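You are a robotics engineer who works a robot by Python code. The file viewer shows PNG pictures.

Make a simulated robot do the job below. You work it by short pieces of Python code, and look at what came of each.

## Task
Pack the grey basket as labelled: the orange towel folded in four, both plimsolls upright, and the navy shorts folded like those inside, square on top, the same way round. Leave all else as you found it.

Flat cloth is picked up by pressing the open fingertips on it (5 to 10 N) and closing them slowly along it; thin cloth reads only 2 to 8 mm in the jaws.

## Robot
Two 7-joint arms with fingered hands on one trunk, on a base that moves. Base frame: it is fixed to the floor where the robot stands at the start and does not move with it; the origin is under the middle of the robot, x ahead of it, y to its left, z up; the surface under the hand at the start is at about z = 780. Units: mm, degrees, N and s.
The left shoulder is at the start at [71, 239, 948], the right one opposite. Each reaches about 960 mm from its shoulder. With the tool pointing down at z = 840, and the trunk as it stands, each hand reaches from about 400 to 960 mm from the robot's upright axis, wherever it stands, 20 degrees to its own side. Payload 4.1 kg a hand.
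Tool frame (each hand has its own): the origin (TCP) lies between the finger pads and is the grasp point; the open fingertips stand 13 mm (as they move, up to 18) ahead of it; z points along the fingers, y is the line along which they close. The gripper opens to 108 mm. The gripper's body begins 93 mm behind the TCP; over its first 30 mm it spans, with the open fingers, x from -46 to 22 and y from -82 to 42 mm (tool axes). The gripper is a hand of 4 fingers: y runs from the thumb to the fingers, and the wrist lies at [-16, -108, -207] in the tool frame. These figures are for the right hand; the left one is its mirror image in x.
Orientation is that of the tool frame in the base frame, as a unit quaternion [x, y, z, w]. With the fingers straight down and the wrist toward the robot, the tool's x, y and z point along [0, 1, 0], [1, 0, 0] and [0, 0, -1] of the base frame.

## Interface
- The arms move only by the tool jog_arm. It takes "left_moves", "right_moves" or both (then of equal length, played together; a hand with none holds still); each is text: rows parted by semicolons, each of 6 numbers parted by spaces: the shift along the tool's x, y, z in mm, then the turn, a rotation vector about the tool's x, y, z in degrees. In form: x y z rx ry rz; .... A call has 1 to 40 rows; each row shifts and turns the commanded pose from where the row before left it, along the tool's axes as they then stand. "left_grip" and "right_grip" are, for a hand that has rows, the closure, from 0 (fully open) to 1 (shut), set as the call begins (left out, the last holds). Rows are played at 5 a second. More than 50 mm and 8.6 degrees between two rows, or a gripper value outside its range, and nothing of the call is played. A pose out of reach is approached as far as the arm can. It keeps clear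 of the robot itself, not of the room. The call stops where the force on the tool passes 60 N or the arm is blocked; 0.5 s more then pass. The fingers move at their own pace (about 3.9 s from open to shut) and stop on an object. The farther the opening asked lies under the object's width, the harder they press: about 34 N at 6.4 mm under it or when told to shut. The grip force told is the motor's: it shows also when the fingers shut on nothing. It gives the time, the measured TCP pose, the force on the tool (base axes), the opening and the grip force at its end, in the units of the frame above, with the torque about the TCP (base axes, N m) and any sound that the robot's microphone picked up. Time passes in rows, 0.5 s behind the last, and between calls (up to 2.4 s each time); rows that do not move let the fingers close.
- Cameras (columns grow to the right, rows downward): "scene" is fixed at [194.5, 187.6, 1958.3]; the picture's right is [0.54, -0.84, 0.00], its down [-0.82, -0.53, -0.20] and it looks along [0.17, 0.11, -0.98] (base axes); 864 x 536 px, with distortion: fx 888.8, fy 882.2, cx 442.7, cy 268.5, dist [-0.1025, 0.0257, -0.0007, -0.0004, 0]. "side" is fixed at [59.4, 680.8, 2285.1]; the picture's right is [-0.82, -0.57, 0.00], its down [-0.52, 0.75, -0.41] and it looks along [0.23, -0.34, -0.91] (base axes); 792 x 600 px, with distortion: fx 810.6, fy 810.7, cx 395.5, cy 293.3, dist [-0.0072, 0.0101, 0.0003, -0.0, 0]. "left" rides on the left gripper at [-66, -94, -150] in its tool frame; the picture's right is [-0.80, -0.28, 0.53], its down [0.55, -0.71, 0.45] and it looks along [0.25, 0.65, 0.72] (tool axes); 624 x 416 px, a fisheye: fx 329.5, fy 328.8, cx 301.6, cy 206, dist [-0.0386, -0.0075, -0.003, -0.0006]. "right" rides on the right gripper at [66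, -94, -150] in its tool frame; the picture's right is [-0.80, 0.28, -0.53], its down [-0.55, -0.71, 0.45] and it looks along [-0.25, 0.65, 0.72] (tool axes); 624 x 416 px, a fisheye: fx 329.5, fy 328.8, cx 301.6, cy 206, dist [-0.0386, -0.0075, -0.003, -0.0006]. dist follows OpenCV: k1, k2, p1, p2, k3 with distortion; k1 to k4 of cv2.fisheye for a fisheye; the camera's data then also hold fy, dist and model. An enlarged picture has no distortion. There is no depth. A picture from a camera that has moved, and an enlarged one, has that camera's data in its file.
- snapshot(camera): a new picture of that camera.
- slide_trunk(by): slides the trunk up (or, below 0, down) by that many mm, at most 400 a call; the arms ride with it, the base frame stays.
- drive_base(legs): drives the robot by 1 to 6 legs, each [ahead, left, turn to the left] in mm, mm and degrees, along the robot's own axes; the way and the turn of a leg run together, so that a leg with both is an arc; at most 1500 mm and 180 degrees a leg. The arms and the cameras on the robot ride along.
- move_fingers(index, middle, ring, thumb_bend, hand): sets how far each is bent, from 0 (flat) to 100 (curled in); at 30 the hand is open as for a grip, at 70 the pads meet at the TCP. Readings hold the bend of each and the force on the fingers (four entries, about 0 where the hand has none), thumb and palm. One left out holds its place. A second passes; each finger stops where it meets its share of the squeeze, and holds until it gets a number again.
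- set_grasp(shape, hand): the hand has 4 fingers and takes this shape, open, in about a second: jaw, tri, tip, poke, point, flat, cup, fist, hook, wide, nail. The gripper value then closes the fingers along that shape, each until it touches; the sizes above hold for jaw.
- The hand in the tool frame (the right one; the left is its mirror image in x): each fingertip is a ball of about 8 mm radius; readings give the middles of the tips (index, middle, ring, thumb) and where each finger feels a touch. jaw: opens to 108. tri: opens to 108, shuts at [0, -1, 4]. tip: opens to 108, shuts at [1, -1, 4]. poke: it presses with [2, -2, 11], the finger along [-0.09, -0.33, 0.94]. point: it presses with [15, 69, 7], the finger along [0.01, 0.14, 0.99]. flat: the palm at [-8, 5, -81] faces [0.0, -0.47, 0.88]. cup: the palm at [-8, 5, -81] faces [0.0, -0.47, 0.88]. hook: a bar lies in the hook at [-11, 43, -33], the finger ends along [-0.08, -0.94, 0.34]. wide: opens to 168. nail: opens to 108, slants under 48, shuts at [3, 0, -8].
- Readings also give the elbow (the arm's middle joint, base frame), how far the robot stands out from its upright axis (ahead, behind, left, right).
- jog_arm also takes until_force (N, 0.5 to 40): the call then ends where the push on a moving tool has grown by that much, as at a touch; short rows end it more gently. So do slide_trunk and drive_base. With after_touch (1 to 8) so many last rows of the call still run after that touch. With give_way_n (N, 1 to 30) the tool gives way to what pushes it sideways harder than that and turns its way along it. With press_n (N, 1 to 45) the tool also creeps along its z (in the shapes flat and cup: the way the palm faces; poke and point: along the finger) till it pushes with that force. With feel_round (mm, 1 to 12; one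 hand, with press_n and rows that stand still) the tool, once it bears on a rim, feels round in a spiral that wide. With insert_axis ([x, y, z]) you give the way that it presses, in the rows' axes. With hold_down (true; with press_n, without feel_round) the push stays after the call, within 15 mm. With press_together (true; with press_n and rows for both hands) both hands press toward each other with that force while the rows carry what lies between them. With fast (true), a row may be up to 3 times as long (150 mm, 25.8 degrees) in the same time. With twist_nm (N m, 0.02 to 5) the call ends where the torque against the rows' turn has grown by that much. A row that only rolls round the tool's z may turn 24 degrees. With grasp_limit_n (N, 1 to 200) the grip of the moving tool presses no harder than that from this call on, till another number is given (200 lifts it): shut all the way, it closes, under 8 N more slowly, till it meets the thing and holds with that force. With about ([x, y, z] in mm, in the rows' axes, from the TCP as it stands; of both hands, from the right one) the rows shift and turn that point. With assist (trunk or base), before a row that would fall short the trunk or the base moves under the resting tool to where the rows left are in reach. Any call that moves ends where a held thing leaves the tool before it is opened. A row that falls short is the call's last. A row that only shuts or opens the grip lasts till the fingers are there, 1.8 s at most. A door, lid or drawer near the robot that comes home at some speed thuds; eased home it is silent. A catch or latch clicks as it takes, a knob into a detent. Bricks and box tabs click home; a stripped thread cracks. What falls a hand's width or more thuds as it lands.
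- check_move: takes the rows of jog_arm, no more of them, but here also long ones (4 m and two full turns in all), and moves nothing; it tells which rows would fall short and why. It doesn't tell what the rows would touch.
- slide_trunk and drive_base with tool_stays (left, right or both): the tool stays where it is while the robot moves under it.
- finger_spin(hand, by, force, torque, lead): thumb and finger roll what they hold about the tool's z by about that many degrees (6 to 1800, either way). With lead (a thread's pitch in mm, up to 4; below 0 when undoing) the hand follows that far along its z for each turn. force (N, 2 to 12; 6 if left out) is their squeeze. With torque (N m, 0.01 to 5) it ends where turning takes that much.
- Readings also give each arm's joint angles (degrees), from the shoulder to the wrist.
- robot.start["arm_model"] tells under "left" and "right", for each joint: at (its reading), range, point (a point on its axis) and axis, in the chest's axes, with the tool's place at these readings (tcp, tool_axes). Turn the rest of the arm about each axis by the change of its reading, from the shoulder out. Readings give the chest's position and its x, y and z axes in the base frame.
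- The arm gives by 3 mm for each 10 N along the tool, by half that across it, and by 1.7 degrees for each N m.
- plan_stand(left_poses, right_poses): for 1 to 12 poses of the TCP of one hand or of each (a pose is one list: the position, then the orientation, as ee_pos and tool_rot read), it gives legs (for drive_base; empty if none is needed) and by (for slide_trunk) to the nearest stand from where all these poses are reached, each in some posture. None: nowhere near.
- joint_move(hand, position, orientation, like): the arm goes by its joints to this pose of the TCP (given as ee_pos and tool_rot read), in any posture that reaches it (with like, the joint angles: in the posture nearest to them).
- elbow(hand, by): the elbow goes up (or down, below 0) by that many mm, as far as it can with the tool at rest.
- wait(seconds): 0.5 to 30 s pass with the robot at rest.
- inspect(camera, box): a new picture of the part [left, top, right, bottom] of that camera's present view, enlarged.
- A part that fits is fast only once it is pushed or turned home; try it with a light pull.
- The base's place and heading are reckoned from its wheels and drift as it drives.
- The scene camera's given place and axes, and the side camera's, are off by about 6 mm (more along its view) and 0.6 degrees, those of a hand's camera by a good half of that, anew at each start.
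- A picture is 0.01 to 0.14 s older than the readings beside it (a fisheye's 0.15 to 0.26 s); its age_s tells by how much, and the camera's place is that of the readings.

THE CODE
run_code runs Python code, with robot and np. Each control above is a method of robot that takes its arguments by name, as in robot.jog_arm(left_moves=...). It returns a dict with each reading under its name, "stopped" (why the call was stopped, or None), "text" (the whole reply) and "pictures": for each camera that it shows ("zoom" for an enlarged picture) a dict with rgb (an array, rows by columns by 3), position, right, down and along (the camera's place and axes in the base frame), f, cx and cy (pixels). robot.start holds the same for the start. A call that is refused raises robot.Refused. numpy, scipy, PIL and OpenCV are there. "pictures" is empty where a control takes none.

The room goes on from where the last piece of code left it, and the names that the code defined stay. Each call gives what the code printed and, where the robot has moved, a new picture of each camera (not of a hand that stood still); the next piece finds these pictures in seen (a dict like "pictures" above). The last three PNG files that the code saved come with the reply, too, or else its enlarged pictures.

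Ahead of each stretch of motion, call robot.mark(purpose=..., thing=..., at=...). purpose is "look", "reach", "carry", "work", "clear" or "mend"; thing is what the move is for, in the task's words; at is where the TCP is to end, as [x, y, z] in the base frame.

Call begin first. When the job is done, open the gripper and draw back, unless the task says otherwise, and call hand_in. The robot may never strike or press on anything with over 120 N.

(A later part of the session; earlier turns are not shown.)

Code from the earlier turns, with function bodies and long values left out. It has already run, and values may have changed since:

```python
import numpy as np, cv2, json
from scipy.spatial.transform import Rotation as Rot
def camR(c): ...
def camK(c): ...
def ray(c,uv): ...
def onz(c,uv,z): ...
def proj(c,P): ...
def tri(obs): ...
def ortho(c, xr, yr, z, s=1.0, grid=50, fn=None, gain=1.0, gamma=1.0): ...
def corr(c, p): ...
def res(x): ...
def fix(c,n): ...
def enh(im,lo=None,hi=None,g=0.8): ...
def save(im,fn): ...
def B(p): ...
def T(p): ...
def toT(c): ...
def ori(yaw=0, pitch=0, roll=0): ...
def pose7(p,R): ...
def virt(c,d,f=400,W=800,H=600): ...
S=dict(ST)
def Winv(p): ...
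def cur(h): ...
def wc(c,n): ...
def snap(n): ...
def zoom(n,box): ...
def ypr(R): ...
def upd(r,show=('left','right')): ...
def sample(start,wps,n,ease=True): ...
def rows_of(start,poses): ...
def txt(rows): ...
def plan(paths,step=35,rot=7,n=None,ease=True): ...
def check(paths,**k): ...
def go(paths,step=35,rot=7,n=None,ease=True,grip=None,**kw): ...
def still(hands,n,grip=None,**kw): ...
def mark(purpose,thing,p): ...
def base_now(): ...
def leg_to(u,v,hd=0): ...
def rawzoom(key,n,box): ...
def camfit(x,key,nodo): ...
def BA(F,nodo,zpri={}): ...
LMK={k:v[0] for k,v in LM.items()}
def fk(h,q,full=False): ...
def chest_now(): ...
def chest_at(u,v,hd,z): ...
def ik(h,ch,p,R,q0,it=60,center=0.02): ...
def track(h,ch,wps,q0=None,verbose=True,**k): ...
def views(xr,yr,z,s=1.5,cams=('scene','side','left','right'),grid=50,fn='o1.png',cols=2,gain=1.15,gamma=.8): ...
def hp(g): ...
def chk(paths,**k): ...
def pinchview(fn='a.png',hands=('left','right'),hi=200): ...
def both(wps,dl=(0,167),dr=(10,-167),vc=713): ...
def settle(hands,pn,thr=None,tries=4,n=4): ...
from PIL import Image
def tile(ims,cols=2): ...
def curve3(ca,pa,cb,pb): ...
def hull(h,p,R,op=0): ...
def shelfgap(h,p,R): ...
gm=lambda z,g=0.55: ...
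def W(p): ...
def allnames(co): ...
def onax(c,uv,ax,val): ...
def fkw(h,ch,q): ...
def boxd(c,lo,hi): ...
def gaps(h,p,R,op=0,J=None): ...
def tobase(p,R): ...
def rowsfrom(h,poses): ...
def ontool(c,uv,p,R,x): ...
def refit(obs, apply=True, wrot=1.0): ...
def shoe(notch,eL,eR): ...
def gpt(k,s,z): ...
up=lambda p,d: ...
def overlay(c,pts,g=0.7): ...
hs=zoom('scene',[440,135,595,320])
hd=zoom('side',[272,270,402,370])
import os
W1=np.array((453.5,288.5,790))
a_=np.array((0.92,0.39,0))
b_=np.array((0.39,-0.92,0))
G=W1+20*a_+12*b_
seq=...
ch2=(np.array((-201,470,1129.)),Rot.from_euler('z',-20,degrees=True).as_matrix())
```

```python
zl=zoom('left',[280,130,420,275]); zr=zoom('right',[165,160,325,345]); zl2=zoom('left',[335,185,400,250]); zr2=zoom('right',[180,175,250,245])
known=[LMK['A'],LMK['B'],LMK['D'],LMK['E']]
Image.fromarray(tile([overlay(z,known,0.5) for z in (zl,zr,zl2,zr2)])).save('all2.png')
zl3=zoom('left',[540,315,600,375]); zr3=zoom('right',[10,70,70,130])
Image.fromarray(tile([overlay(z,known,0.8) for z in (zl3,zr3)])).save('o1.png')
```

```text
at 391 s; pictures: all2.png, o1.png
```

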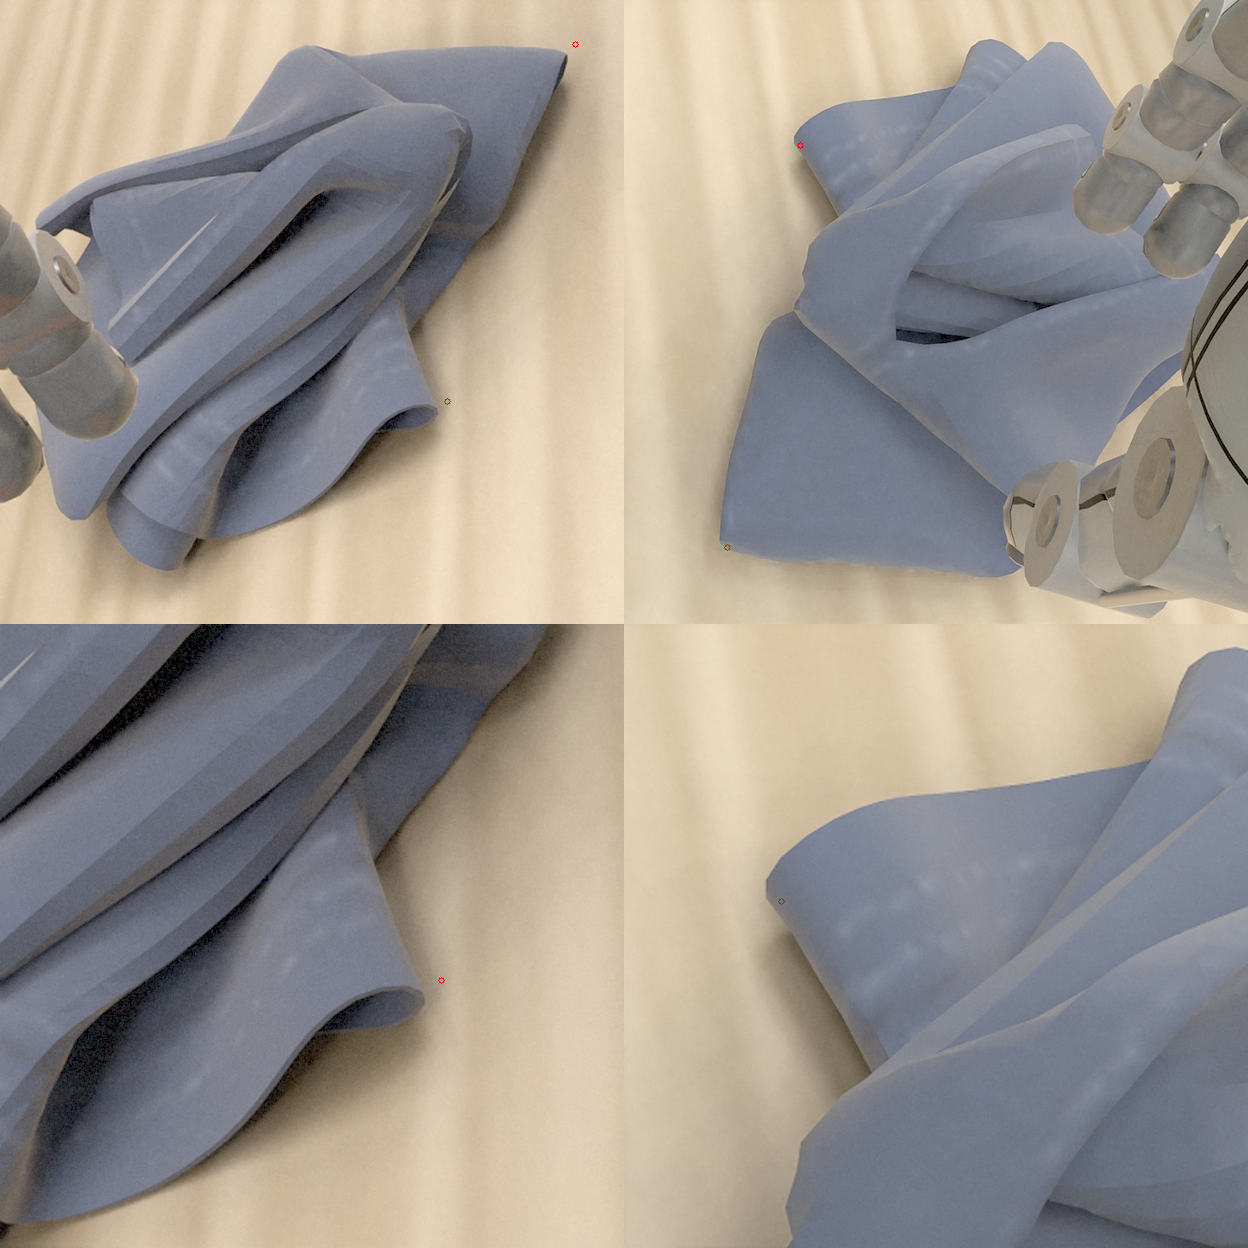

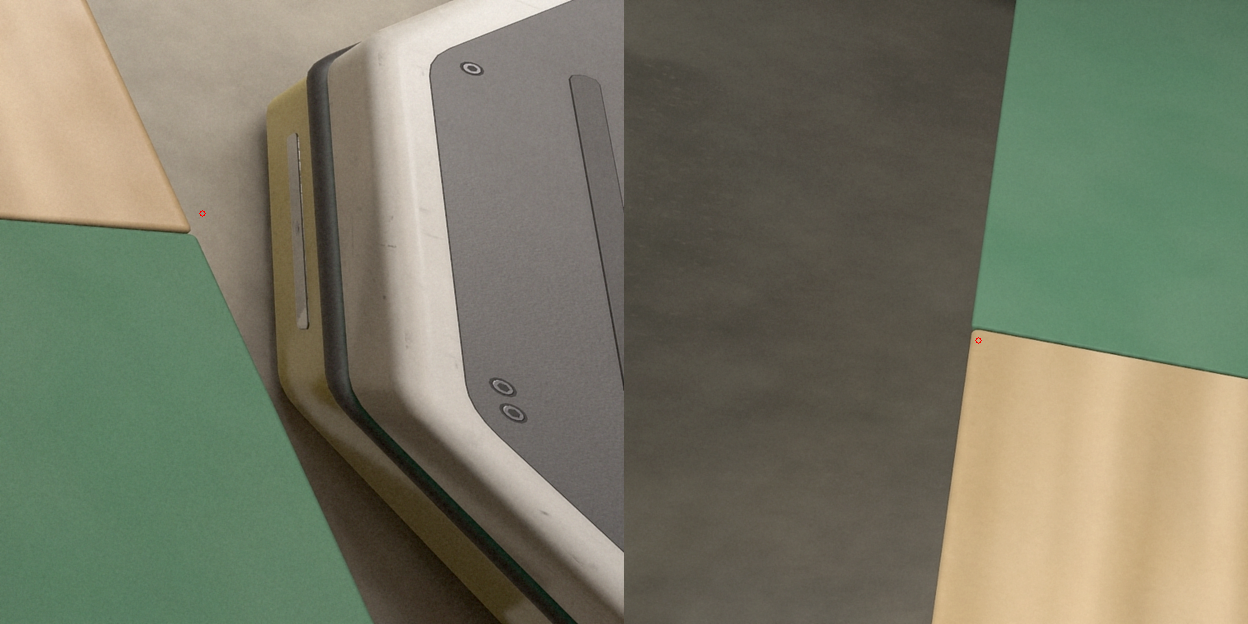

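```python
obs=[(zl3,(191,233),LMK['D']),(zr3,(348,329),LMK['D']),(zl,(567,54),LMK['A']),(zr,(97,543),LMK['A']),(zl2,(424,372),LMK['B']),(zr2,(143,267),LMK['B'])]
for c,px,P in obs: print(onz(c,px,P[2])-P)
refit(obs,wrot=0.5)
zl2=zoom('left',[335,185,400,250]); zr2=zoom('right',[180,175,250,245]); zs=zoom('scene',[445,180,505,255]); zd=zoom('side',[305,325,360,368])
Image.fromarray(tile([gm(zs,.55),gm(zd,.55)])).save('all2.png')
ortho(zs,(435,545),(230,330),795,s=7,grid=10,fn='o1.png',gain=1.3,gamma=0.6); ortho(zl2,(435,545),(230,330),795,s=7,grid=10,fn='o2.png',gain=1.3,gamma=0.55)
Image.fromarray(tile([np.array(Image.open(f).convert('RGB')) for f in ('o1.png','o2.png')],2)).save('o1.png'); os.remove('o2.png')
print(zl2['position'],zs['position'])
```

```text
[3.7 5.  0. ]
[-1.5  3.9  0. ]
[2.9 3.4 0. ]
[-1.5  1.4  0. ]
[3.1 2.6 0. ]
[-1.8  1.8  0. ]
fit [-1.4 -5.8  0.3] [ 2.  -1.   2.3  0.6  1.1 -0.6  0.6 -0.8  1.  -0.2  0.9 -0.2  0.1]
[ 324.   498.1 1126.8] [ 204.7  176.1 1957.8]
at 391 s; pictures: all2.png, o1.png
```

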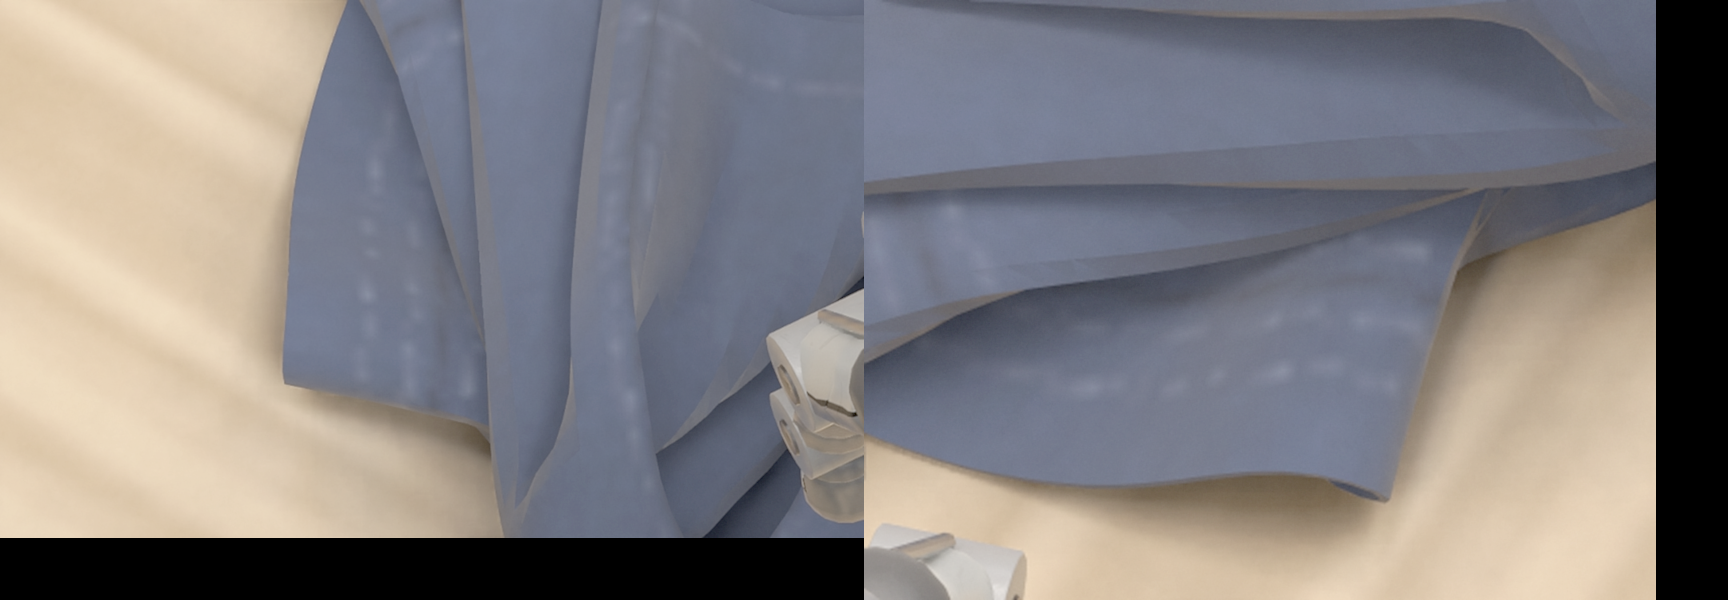

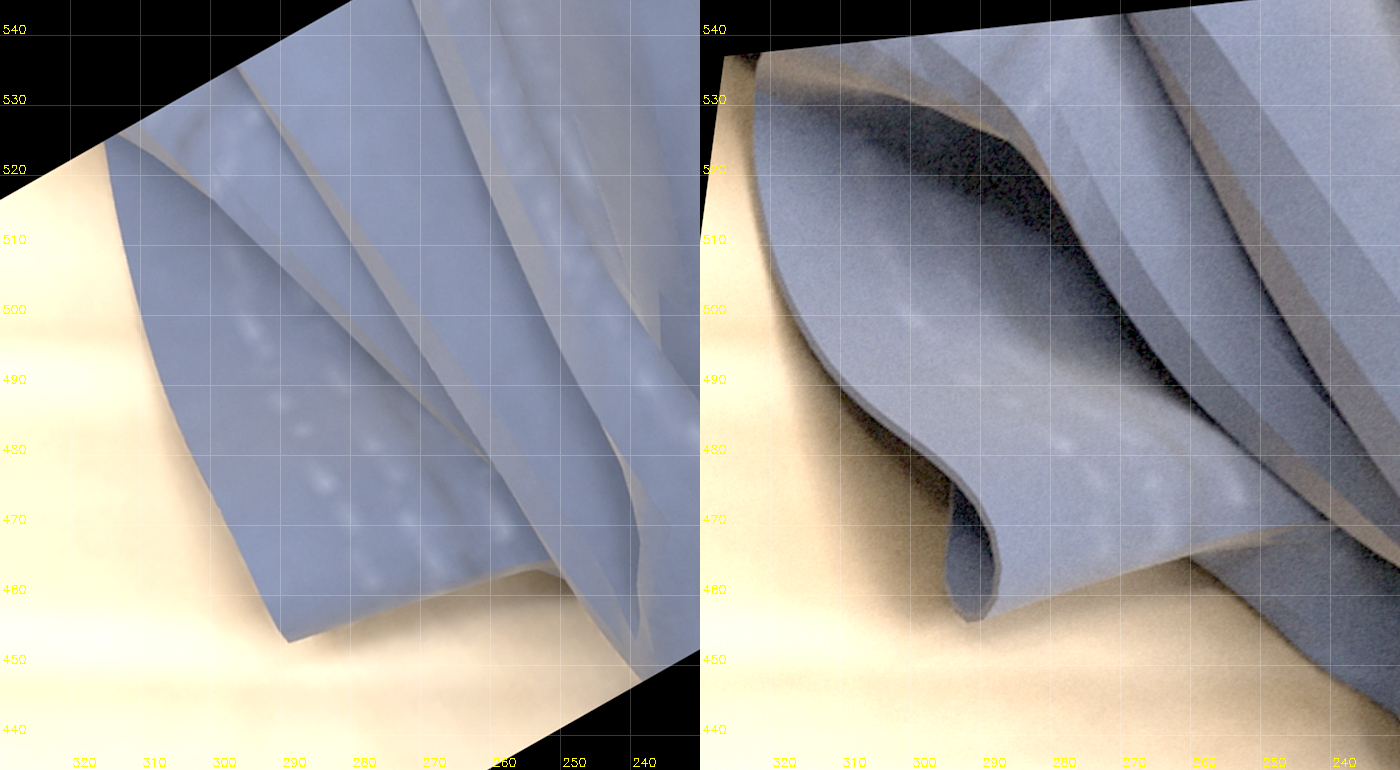

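```python
W1=np.array((453.5,288.8,0)); a_=np.array((0.93,0.37,0)); b_=np.array((0.37,-0.93,0))
G=W1+10*a_+13*b_+np.array((0,0,797))
Rg=ori(18,4,0)
Rp=[((450,240,925),ori(32,4,0)),(G+np.array((-3,12,65)),Rg),(G+np.array((-3,9,22)),Rg),(G+np.array((0,0,4)),Rg)]
chk({'right':Rp})
mark('reach','navy shorts',G)
r=upd(robot.set_grasp(shape='tip',hand='right'),('right',))
r=go({'right':Rp},step=14,rot=5,grip={'right':0.69})
print(S['right_fingertips'],S['right_finger forces'])
zl=zoom('left',[320,160,440,270]); zr=zoom('right',[200,170,400,370])
Image.fromarray(tile([gm(zl,.55),gm(zr,.55)])).save('all2.png')
```

```text
10 rows: ['every row is in reach']
t 392.2 stopped: None
  right [439.7 154.5 949.7] ypr [50.   3.   0.4] F [-0.3, -2.0, -1.7] open 103.3 gf 0.1 ff [0.0, 0.0, 0.0, 0.1, 0.0, 0.0] elb [  62.  -50. 1044.]
t 398.2 stopped: None
  > right joints allow a turn about the tool's z of: [80.0, -100.0]
  right [467.6 279.6 800.9] ypr [18.2  3.8  0.1] F [-1.1, -1.8, -1.8] open 31.6 gf 0.1 ff [0.1, 0.0, 0.1, 0.1, 0.0, 0.0] elb [ 74.  42. 933.]
[[0.1, 24.7, 5.4], [-10.4, -5.2, -51.1], [-27.2, -7.4, -60.0], [-2.0, -24.9, 3.3]] [0.1, 0.0, 0.1, 0.1, 0.0, 0.0]
at 398 s; pictures: scene, right, side, all2.png
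```

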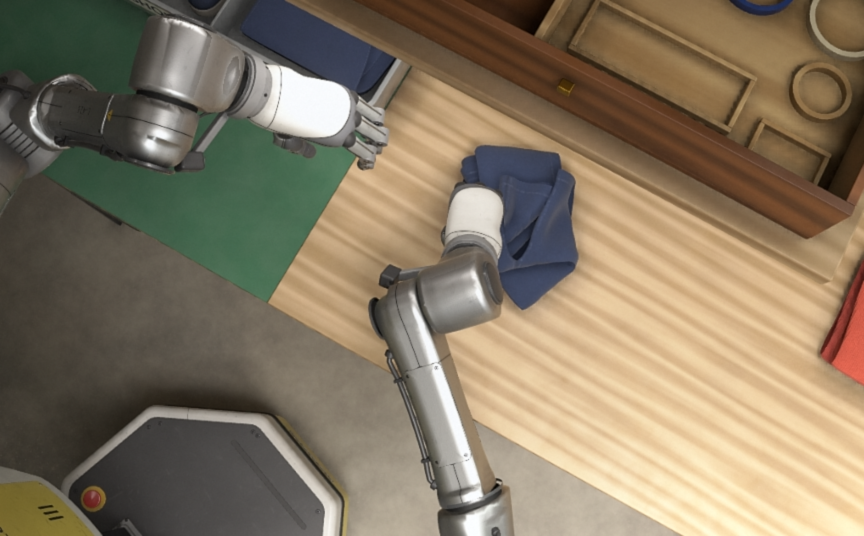

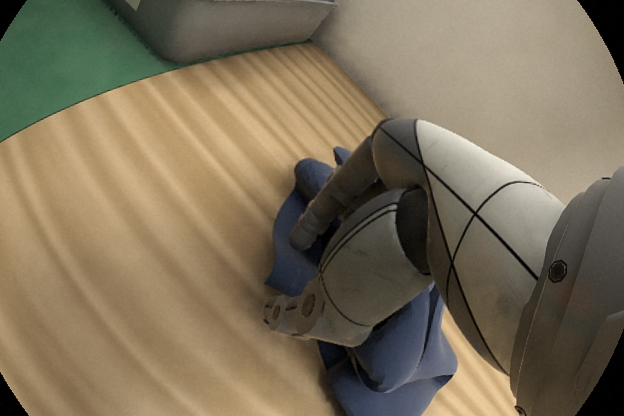

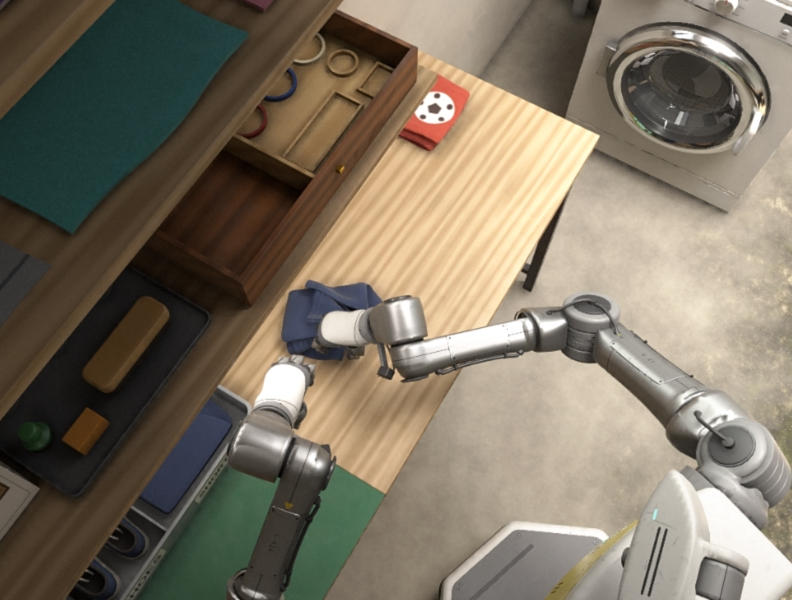

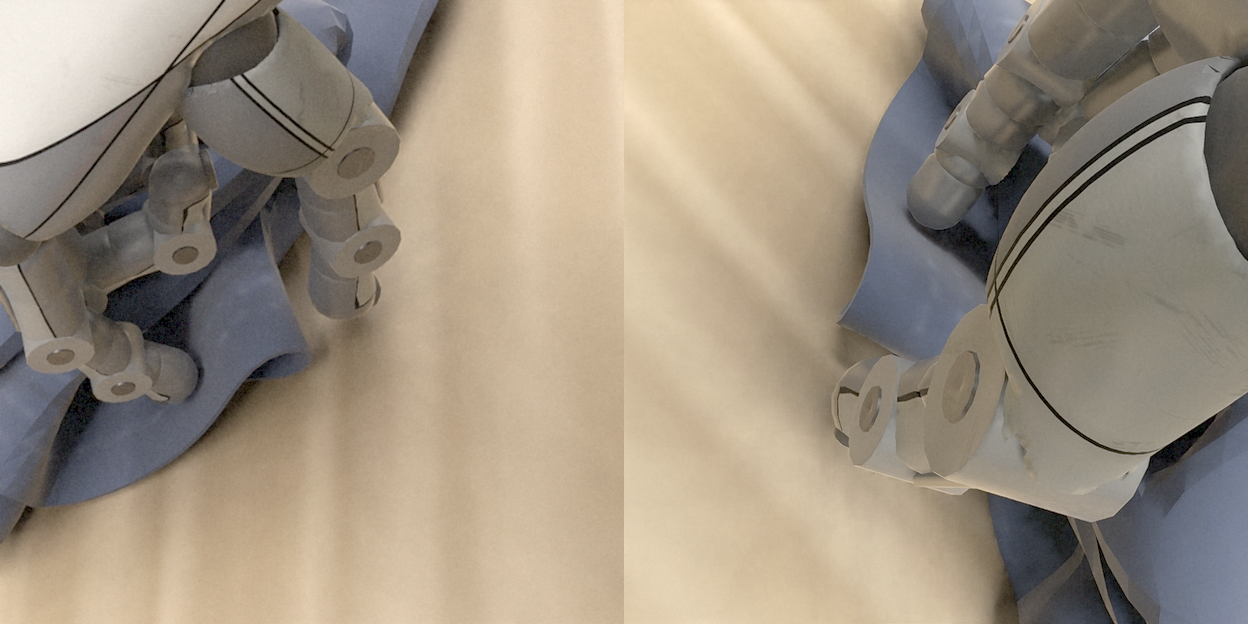

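```python
r=go({'right':[(G+np.array((0,0,-2)),Rg)]},n=2)
r=settle(['right'],4)
print(S['right_fingertips'],S['right_finger forces'])
r=still(['right'],8,grip=1.0,press_n=4,grasp_limit_n=15)
print(S['right_fingertips'],S['right_finger forces'])
zl=zoom('left',[320,160,440,270]); zr=zoom('right',[200,170,400,370])
Image.fromarray(tile([gm(zl,.55),gm(zr,.55)])).save('all2.png')
```

```text
t 398.9 stopped: None
  > right joints allow a turn about the tool's z of: [80.0, -100.0]
  right [467.8 280.1 795.8] ypr [17.8  4.3 -0.3] F [-0.5, -2.7, -1.2] open 31.9 gf 0.0 ff [0.0, 0.1, 0.0, 0.1, 0.5, 0.0] elb [ 71.  44. 929.]
t 400.0 stopped: None
  > right joints allow a turn about the tool's z of: [80.0, -90.0]
  right [467.9 280.3 794.6] ypr [17.8  4.2 -0.4] F [-1.8, -2.8, 2.7] open 35.6 gf 0.1 ff [0.0, 0.1, 0.0, 0.1, 4.5, 0.0] elb [ 72.  45. 929.]
[[0.1, 24.7, 5.4], [-10.4, -5.2, -51.1], [-27.2, -7.4, -60.0], [-2.5, -26.0, 2.4]] [0.0, 0.1, 0.0, 0.1, 4.5, 0.0]
t 403.9 stopped: None
  > right joints allow a turn about the tool's z of: [80.0, -100.0]
  right [468.3 280.3 795.4] ypr [17.8  4.4 -0.4] F [0.5, -3.5, 4.1] open 0.0 gf 14.8 ff [0.0, 0.1, 0.0, 0.0, 5.4, 0.1] elb [ 72.  45. 929.]
[[2.8, 4.3, 5.2], [-9.3, -2.5, -62.8], [-27.0, -5.2, -71.0], [0.5, -11.9, 4.9]] [0.0, 0.1, 0.0, 0.0, 5.4, 0.1]
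at 404 s; pictures: scene, right, side, all2.png
```

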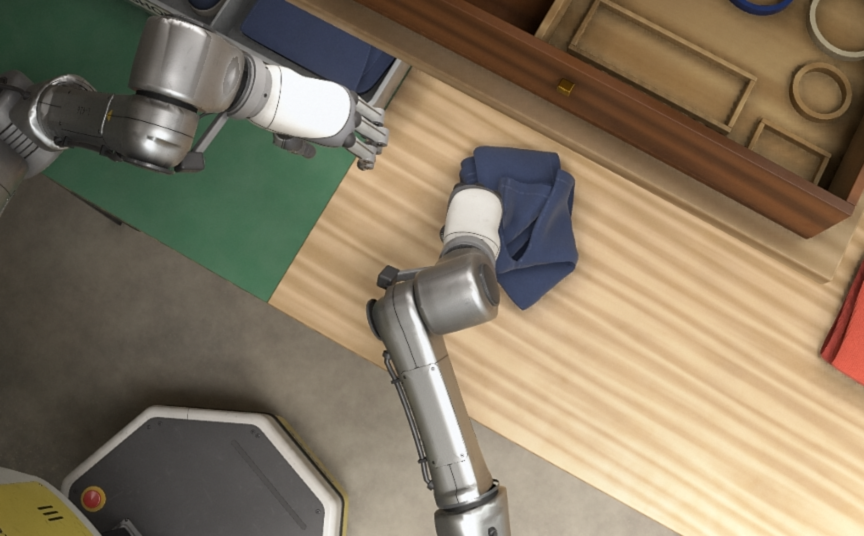

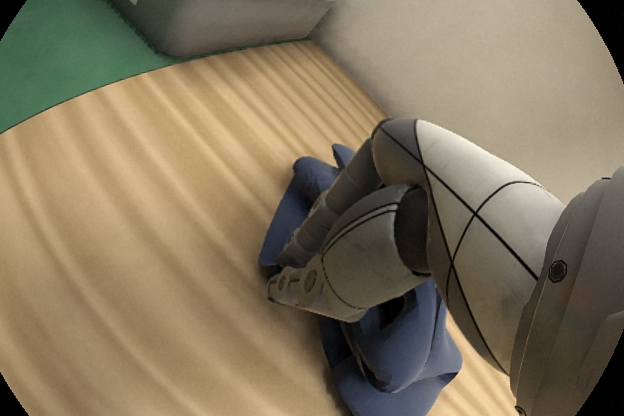

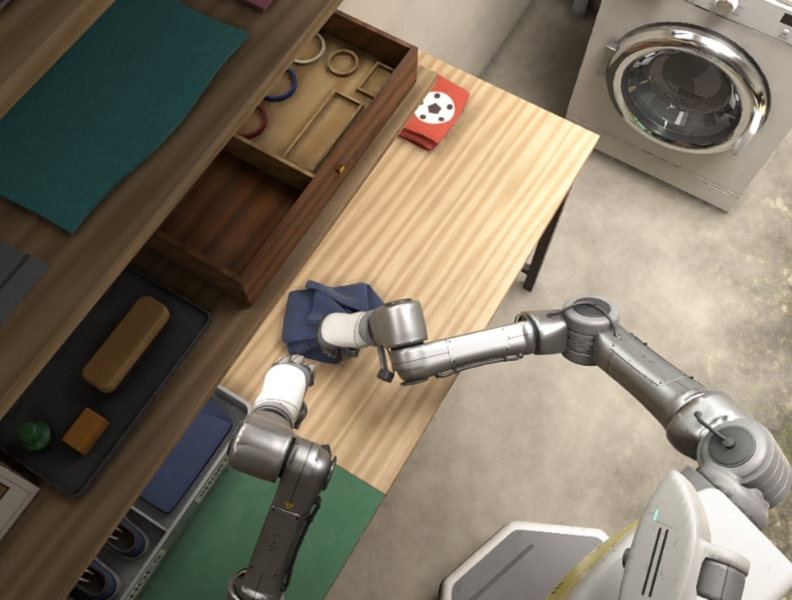

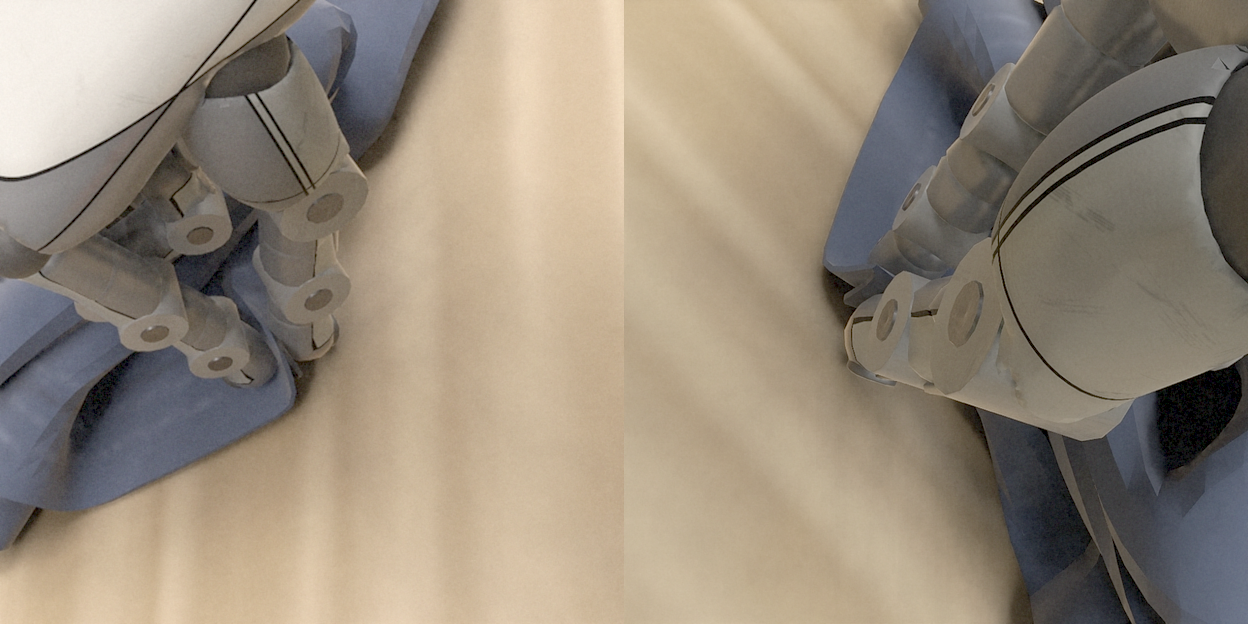

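```python
import inspect as _i
print(cur('right'), cur('left'))
print(base_now())
```

```text
(array([468.3, 280.3, 795.4]), array([[-0.3,  0.9,  0.1],
       [ 1. ,  0.3,  0. ],
       [-0. ,  0.1, -1. ]])) (array([426.8, 430. , 989.5]), array([[ 0.9,  0.4,  0. ],
       [ 0.4, -0.9, -0.1],
       [-0. ,  0.1, -1. ]]))
(np.float64(-206.95029596960572), np.float64(468.05058393283036), np.float64(-19.416674555891667))
at 404 s; pictures: none, as the robot has not moved
```

```python
c=views((250,800),(0,750),800,s=1.2,cams=('scene','side'),fn='o1.png',gamma=.6)
a=snap('right'); b=snap('left')
save(tile([gm(a),gm(b)]),'o2.png')
print(S['right_opening'],S['right_finger forces'],S['right_force'])
```

```text
0.0 [0.0, 0.1, 0.0, 0.0, 5.4, 0.1] [0.5, -3.5, 4.1]
at 404 s; pictures: o1.png, o2.png
```

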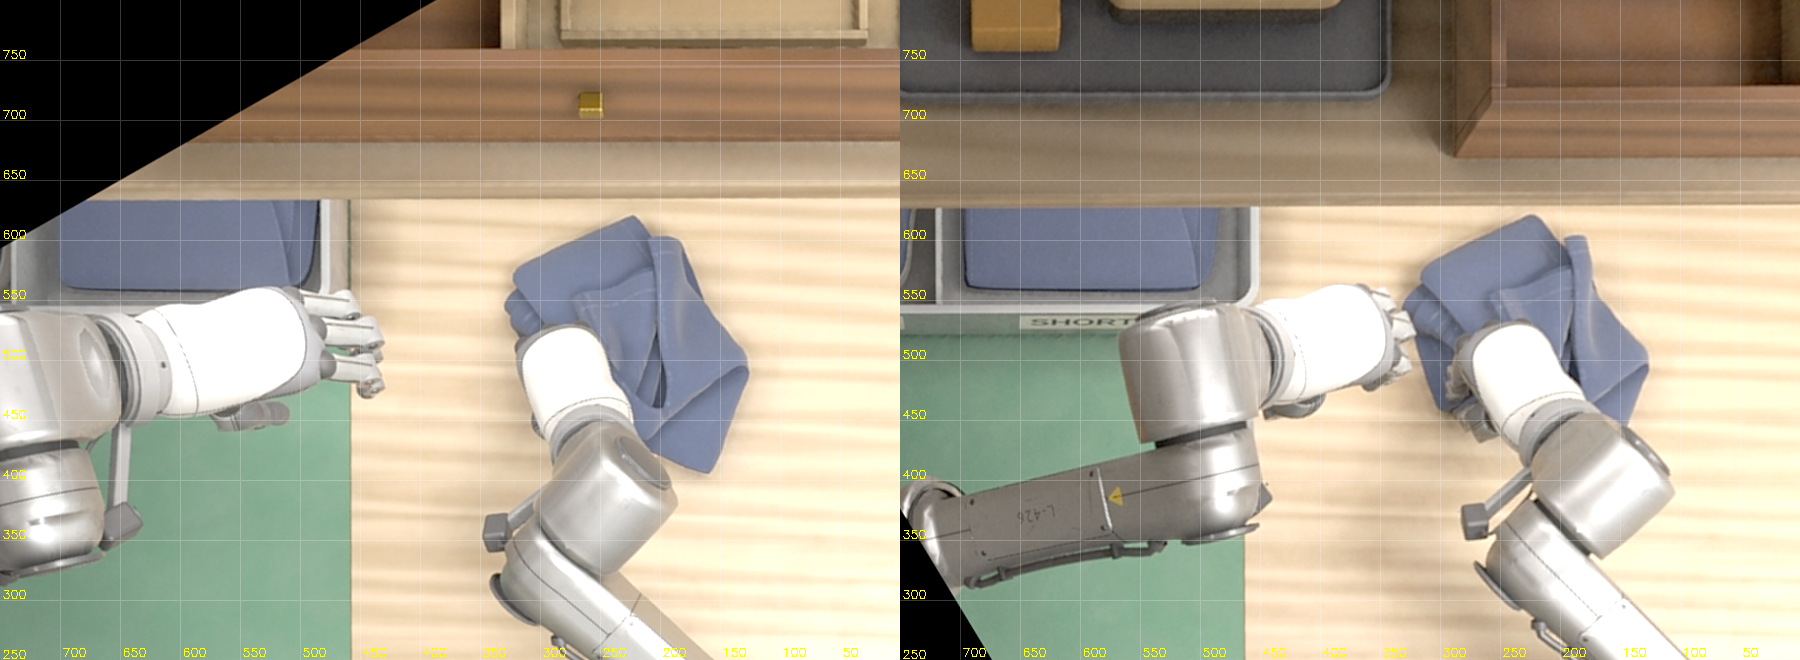

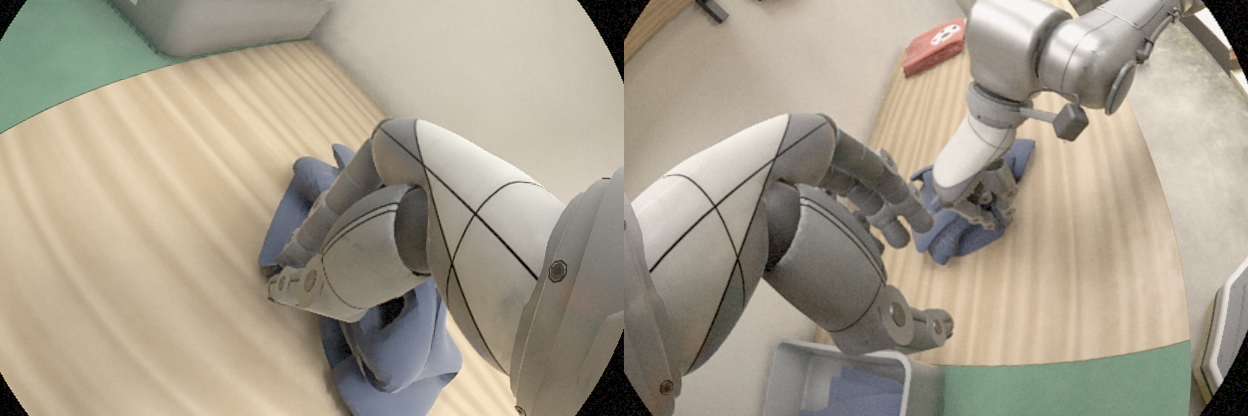

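```python
z1=zoom('right',[220,200,370,340]); z2=zoom('left',[270,130,420,280])
save(tile([gm(z1),gm(z2)]),'o1.png')
print(robot.wait.__doc__ if hasattr(robot.wait,'__doc__') else '')
print({k:S[k] for k in S if k.startswith('right')})
```

```text
None
{'right_ee_pos': [449.2, 267.2, 795.4], 'right_tool_rot': [0.576, 0.816, 0.029, 0.025], 'right_force': [0.5, -3.5, 4.1], 'right_wrist_torque': [0.41, -0.02, 0.24], 'right_opening': 0.0, 'right_finger_force': 14.8, 'right_shape': 'tip', 'right_bend': [69.0, 100.0, 100.0, 70.0], 'right_finger forces': [0.0, 0.1, 0.0, 0.0, 5.4, 0.1], 'right_fingertips': [[2.8, 4.3, 5.2], [-9.3, -2.5, -62.8], [-27.0, -5.2, -71.0], [0.5, -11.9, 4.9]], 'right_joint angles': [52.2, 21.7, -54.6, 92.4, 33.4, -65.1, 33.5], 'right_elbow': [61.0, 19.0, 929.0], "right joints allow a turn about the tool's z of": [80.0, -100.0], 'right_mean force': [0.48, -3.49, 4.02], 'right_touch': [None, None, None, [4.1, -16.8, 14.7]]}
at 404 s; pictures: o1.png
```

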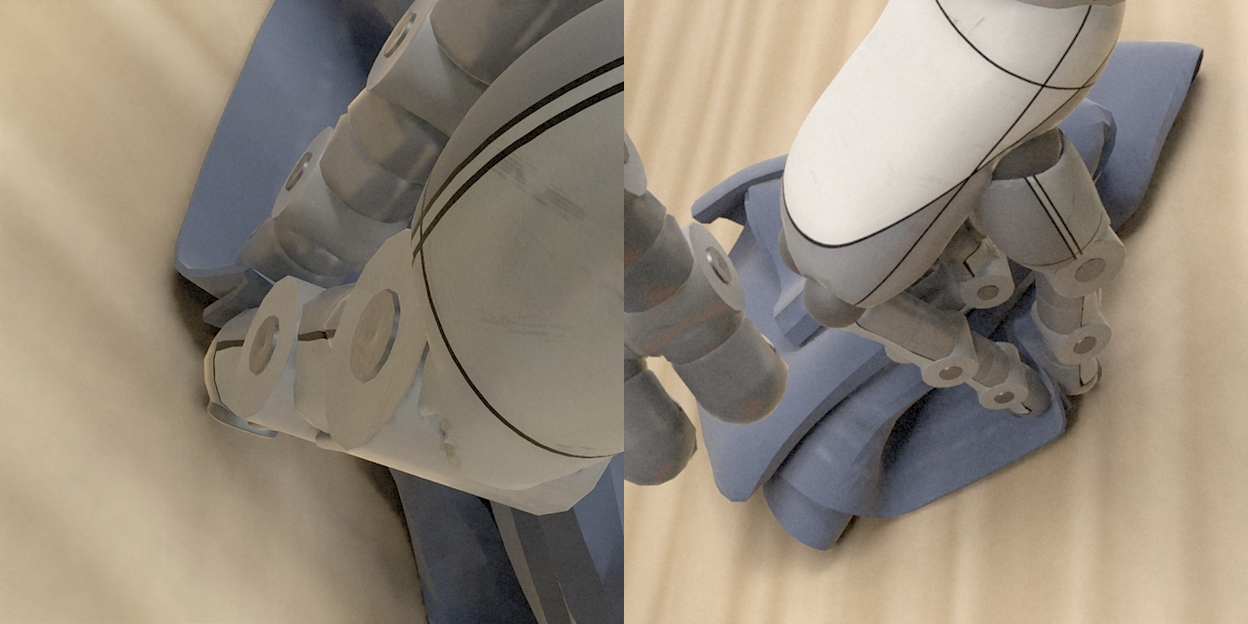

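```python
pr,Rr=cur('right'); pl,Rl=cur('left')
mark('work','navy shorts',(350,300,1245))
paths={'right':[(up(pr,30),Rr),(np.array([452,275,905.]),ori(22,4,0))],
       'left':[(np.array([405,460,1000.]),ori(-65,0,-12)),(np.array([370,500,1020.]),ori(-65,0,-25))]}
chk(paths,step=18)
r=go(paths,step=18)
```

```text
8 rows: ['every row is in reach']
t 406.0 stopped: None
  > left joints allow a turn about the tool's z of: [170.0, -190.0]
  > right joints allow a turn about the tool's z of: [150.0, -110.0]
  right [451.8 274.7 902.7] ypr [21.8  3.9  0.1] F [-1.0, -3.0, -1.0] open 0.0 gf 14.8 ff [0.0, 0.1, 0.0, 0.0, 0.1, 0.0] elb [ 89.  17. 980.]
  left [ 370.6  499.9 1019.7] ypr [-64.9   0.3 -24.8] F [1.2, 2.4, 0.6] open 47.9 gf 0.1 ff [0.0, 0.1, 0.0, 0.0, 0.0, 0.1] elb [251. 841. 973.]
at 406 s; pictures: scene, right, left, side
```

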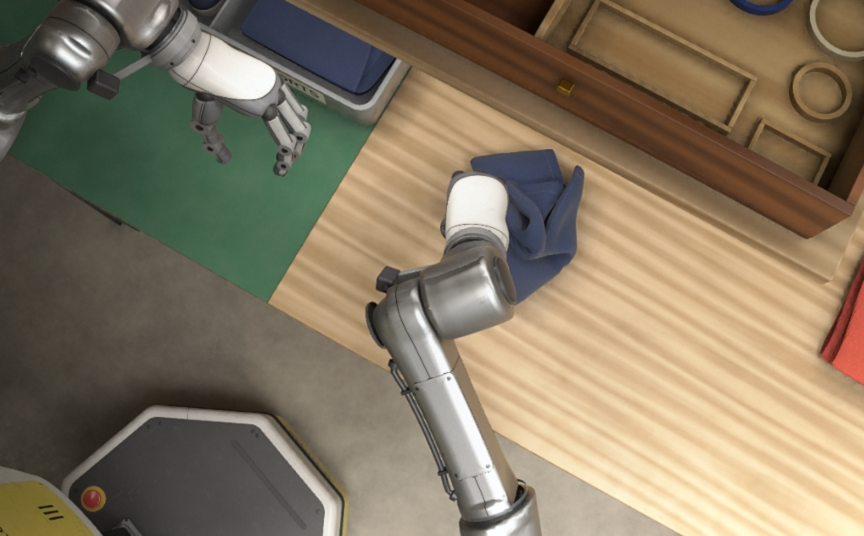

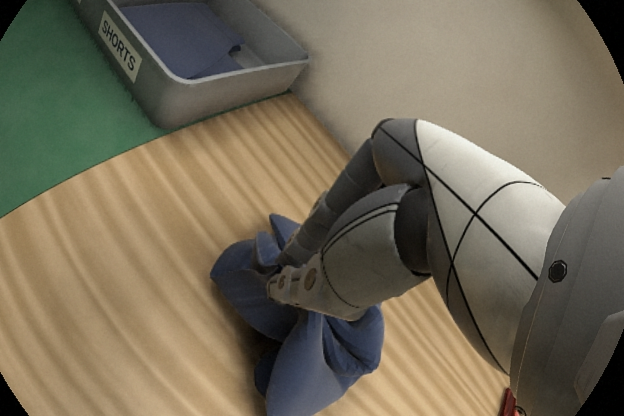

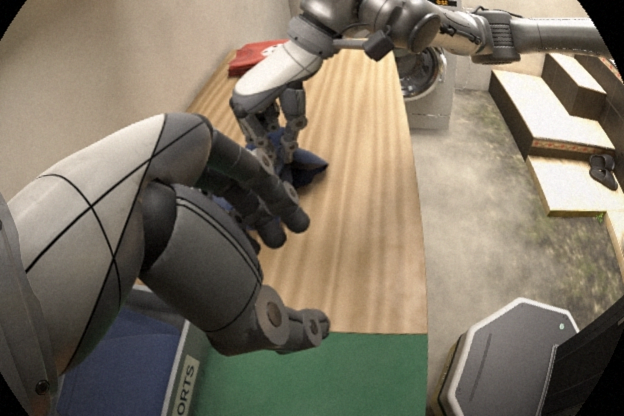

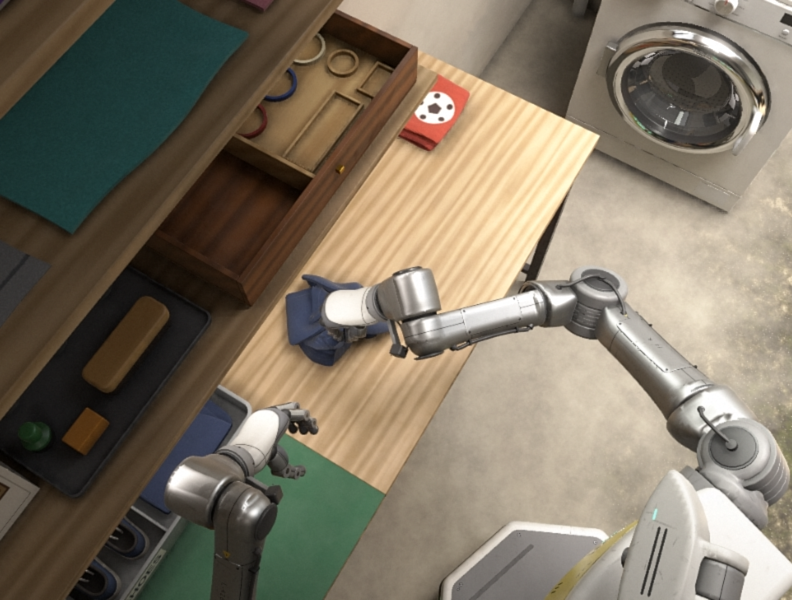

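```python
z1=zoom('right',[190,190,390,390]); z2=zoom('left',[220,90,350,220]); z3=zoom('side',[270,260,400,380])
save(tile([gm(z1),gm(z2),gm(z3)],3),'o1.png')
print(S['right_fingertips'],S['right_bend'])
```

```text
[[2.8, 4.3, 5.2], [-9.3, -2.5, -62.8], [-27.0, -5.2, -71.0], [0.4, -11.6, 5.3]] [69.0, 100.0, 100.0, 70.0]
at 406 s; pictures: none, as the robot has not moved
```

View /tmp/o1.png

```text
The path /tmp/o1.png does not exist. Please provide a valid path.
```

```python
import os
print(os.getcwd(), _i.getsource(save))
save(tile([gm(z1),gm(z2),gm(z3)],3),'o3.png')
```

```text
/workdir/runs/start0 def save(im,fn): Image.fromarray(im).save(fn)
at 406 s; pictures: none, as the robot has not moved
```

View /workdir/runs/start0/o3.png

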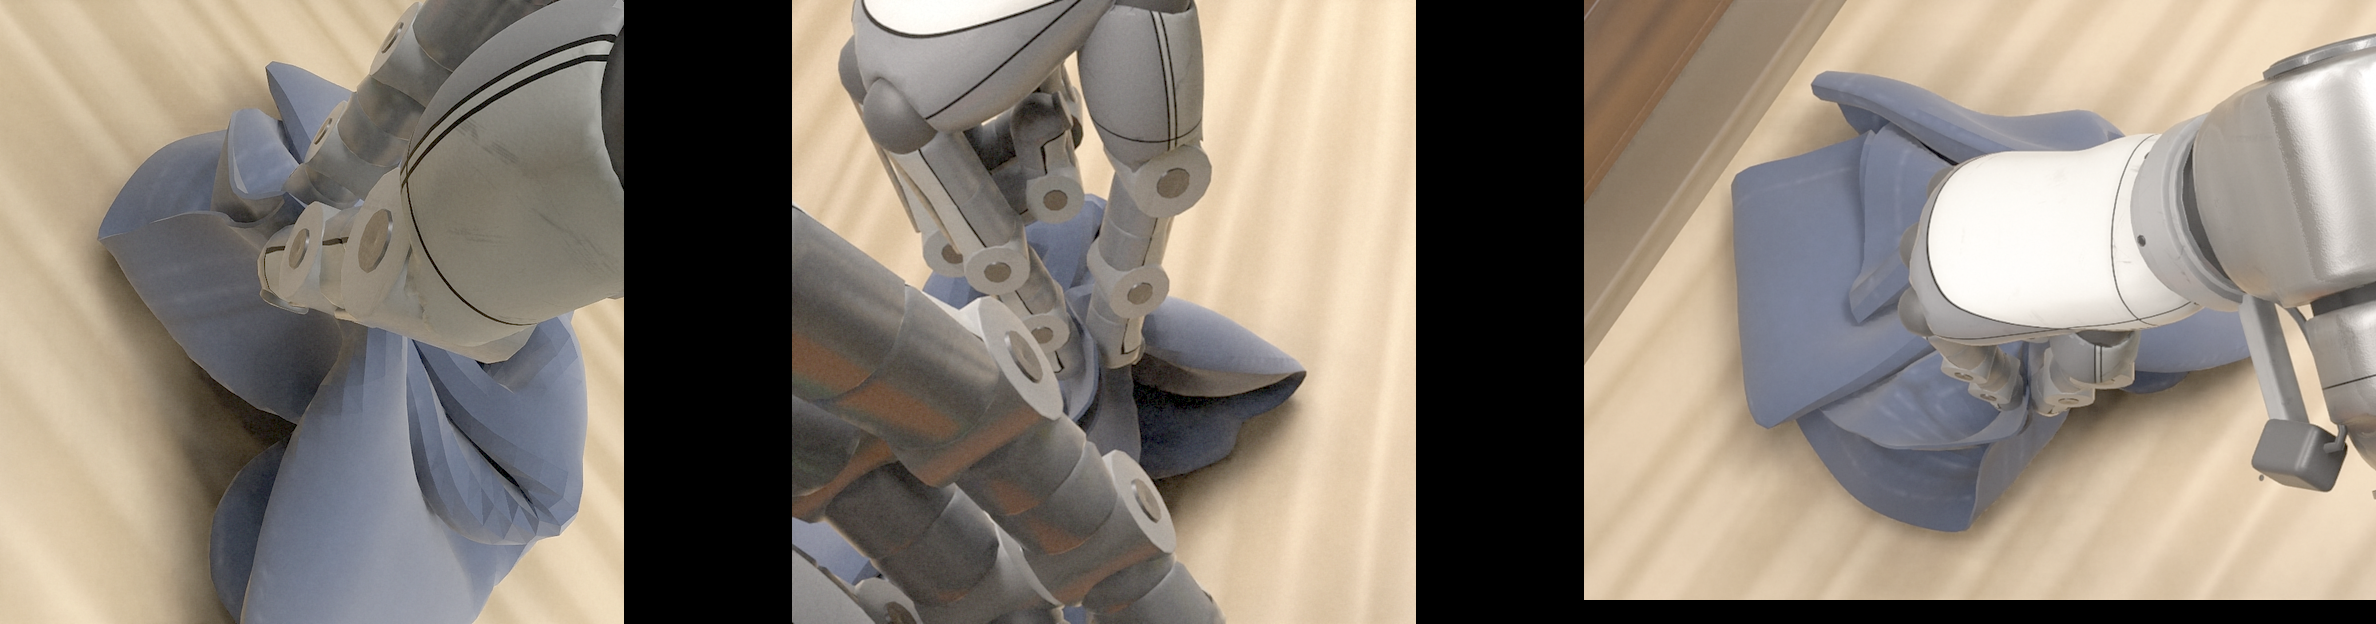

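```python
pr,Rr=cur('right'); pl,Rl=cur('left')
paths={'right':[(np.array([400,280,1060.]),ori(50,2,0)),(np.array([345,290,1170.]),ori(75,0,0)),(np.array([340,295,1245.]),ori(88,0,0))],
       'left':[(np.array([350,520,1025.]),ori(-40,0,-42)),(np.array([335,530,1028.]),ori(-15,0,-58)),(np.array([330,530,1030.]),ori(0,0,-68))]}
chk(paths,step=22,rot=5)
for p,R in paths['right']: print(shelfgap('right',p,R))
for p,R in paths['left']: print(gaps('left',p,R,48))
```

```text
22 rows: ['every row is in reach']
(55, 10)
(53, 10)
(34, 10)
{'table': 216, 'basket': 186, 'shelf': 97, 'wall': 348}
{'table': 214, 'basket': 189, 'shelf': 185, 'wall': 380}
{'table': 214, 'basket': 195, 'shelf': 231, 'wall': 399}
at 406 s; pictures: scene, side
```

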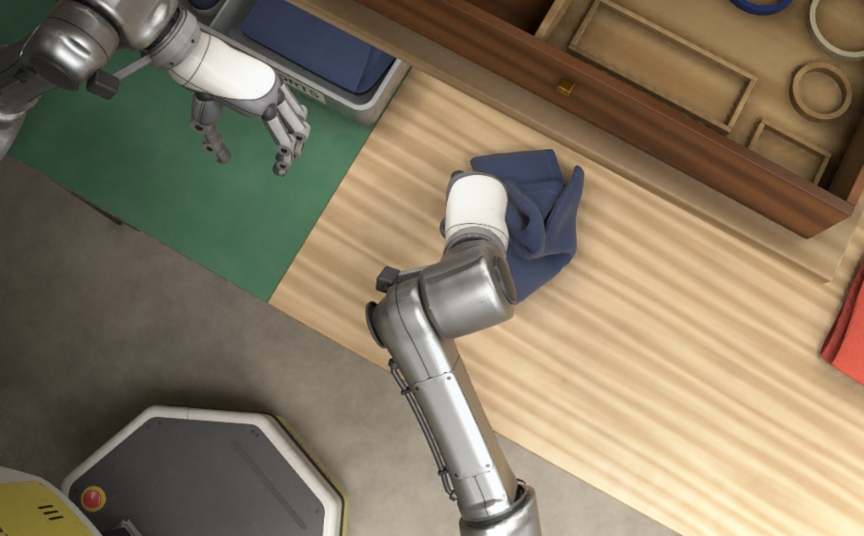

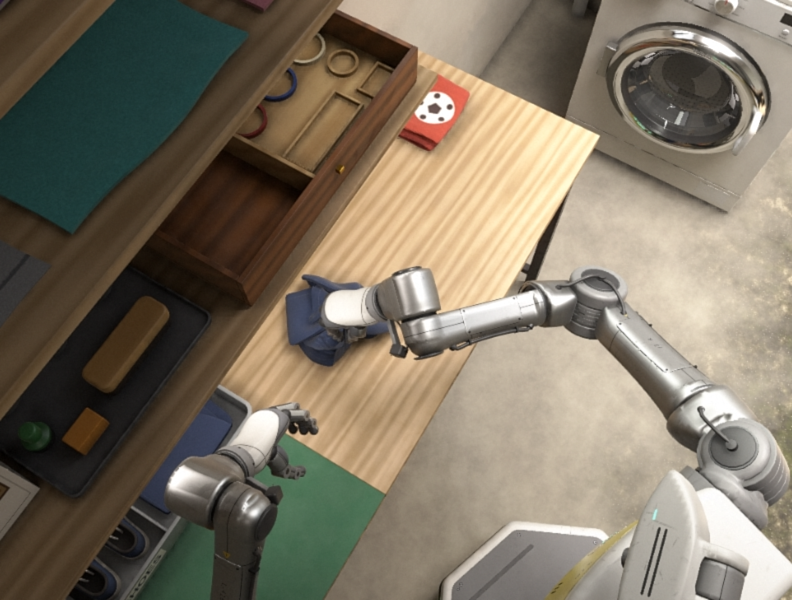

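```python
paths['right']=[(np.array([390,280,1050.]),ori(48,2,0)),(np.array([340,290,1160.]),ori(74,0,0)),(np.array([335,295,1245.]),ori(88,0,0))]
P=[(pr,Rr)]+paths['right']
from scipy.spatial.transform import Slerp
def interp(P,k=6):
    out=[]
    for (a,A),(b,Bm) in zip(P[:-1],P[1:]):
        sl=Slerp([0,1],Rot.from_matrix([A,Bm]))
        for t in np.linspace(0,1,k,endpoint=False): out.append((a*(1-t)+b*t,sl(t).as_matrix()))
    out.append(P[-1]); return out
print([shelfgap('right',p,R)[0] for p,R in interp(P)])
mark('work','navy shorts',(335,295,1245))
r=go(paths,step=22,rot=5)
```

```text
[164, 144, 126, 108, 93, 80, 71, 65, 62, 60, 58, 59, 60, 57, 53, 50, 46, 42, 39]
t 412.1 stopped: None
  > left joints allow a turn about the tool's z of: [360.0, -10.0]
  > right joints allow a turn about the tool's z of: [200.0, -40.0]
  right [ 336.   294.3 1244.5] ypr [88.2  0.3  0.1] F [0.4, -2.2, -2.7] open 0.0 gf 14.4 ff [0.1, 0.1, 0.0, 0.0, 0.1, 0.1] elb [ 132.   32. 1229.]
  left [ 329.6  529.9 1030.4] ypr [ -0.4  -0.5 -67.8] F [1.7, 5.0, 2.4] open 47.9 gf 0.1 ff [0.0, 0.1, 0.0, 0.0, 0.0, 0.1] elb [  68. 1030. 1113.]
at 412 s; pictures: scene, right, left, side
```

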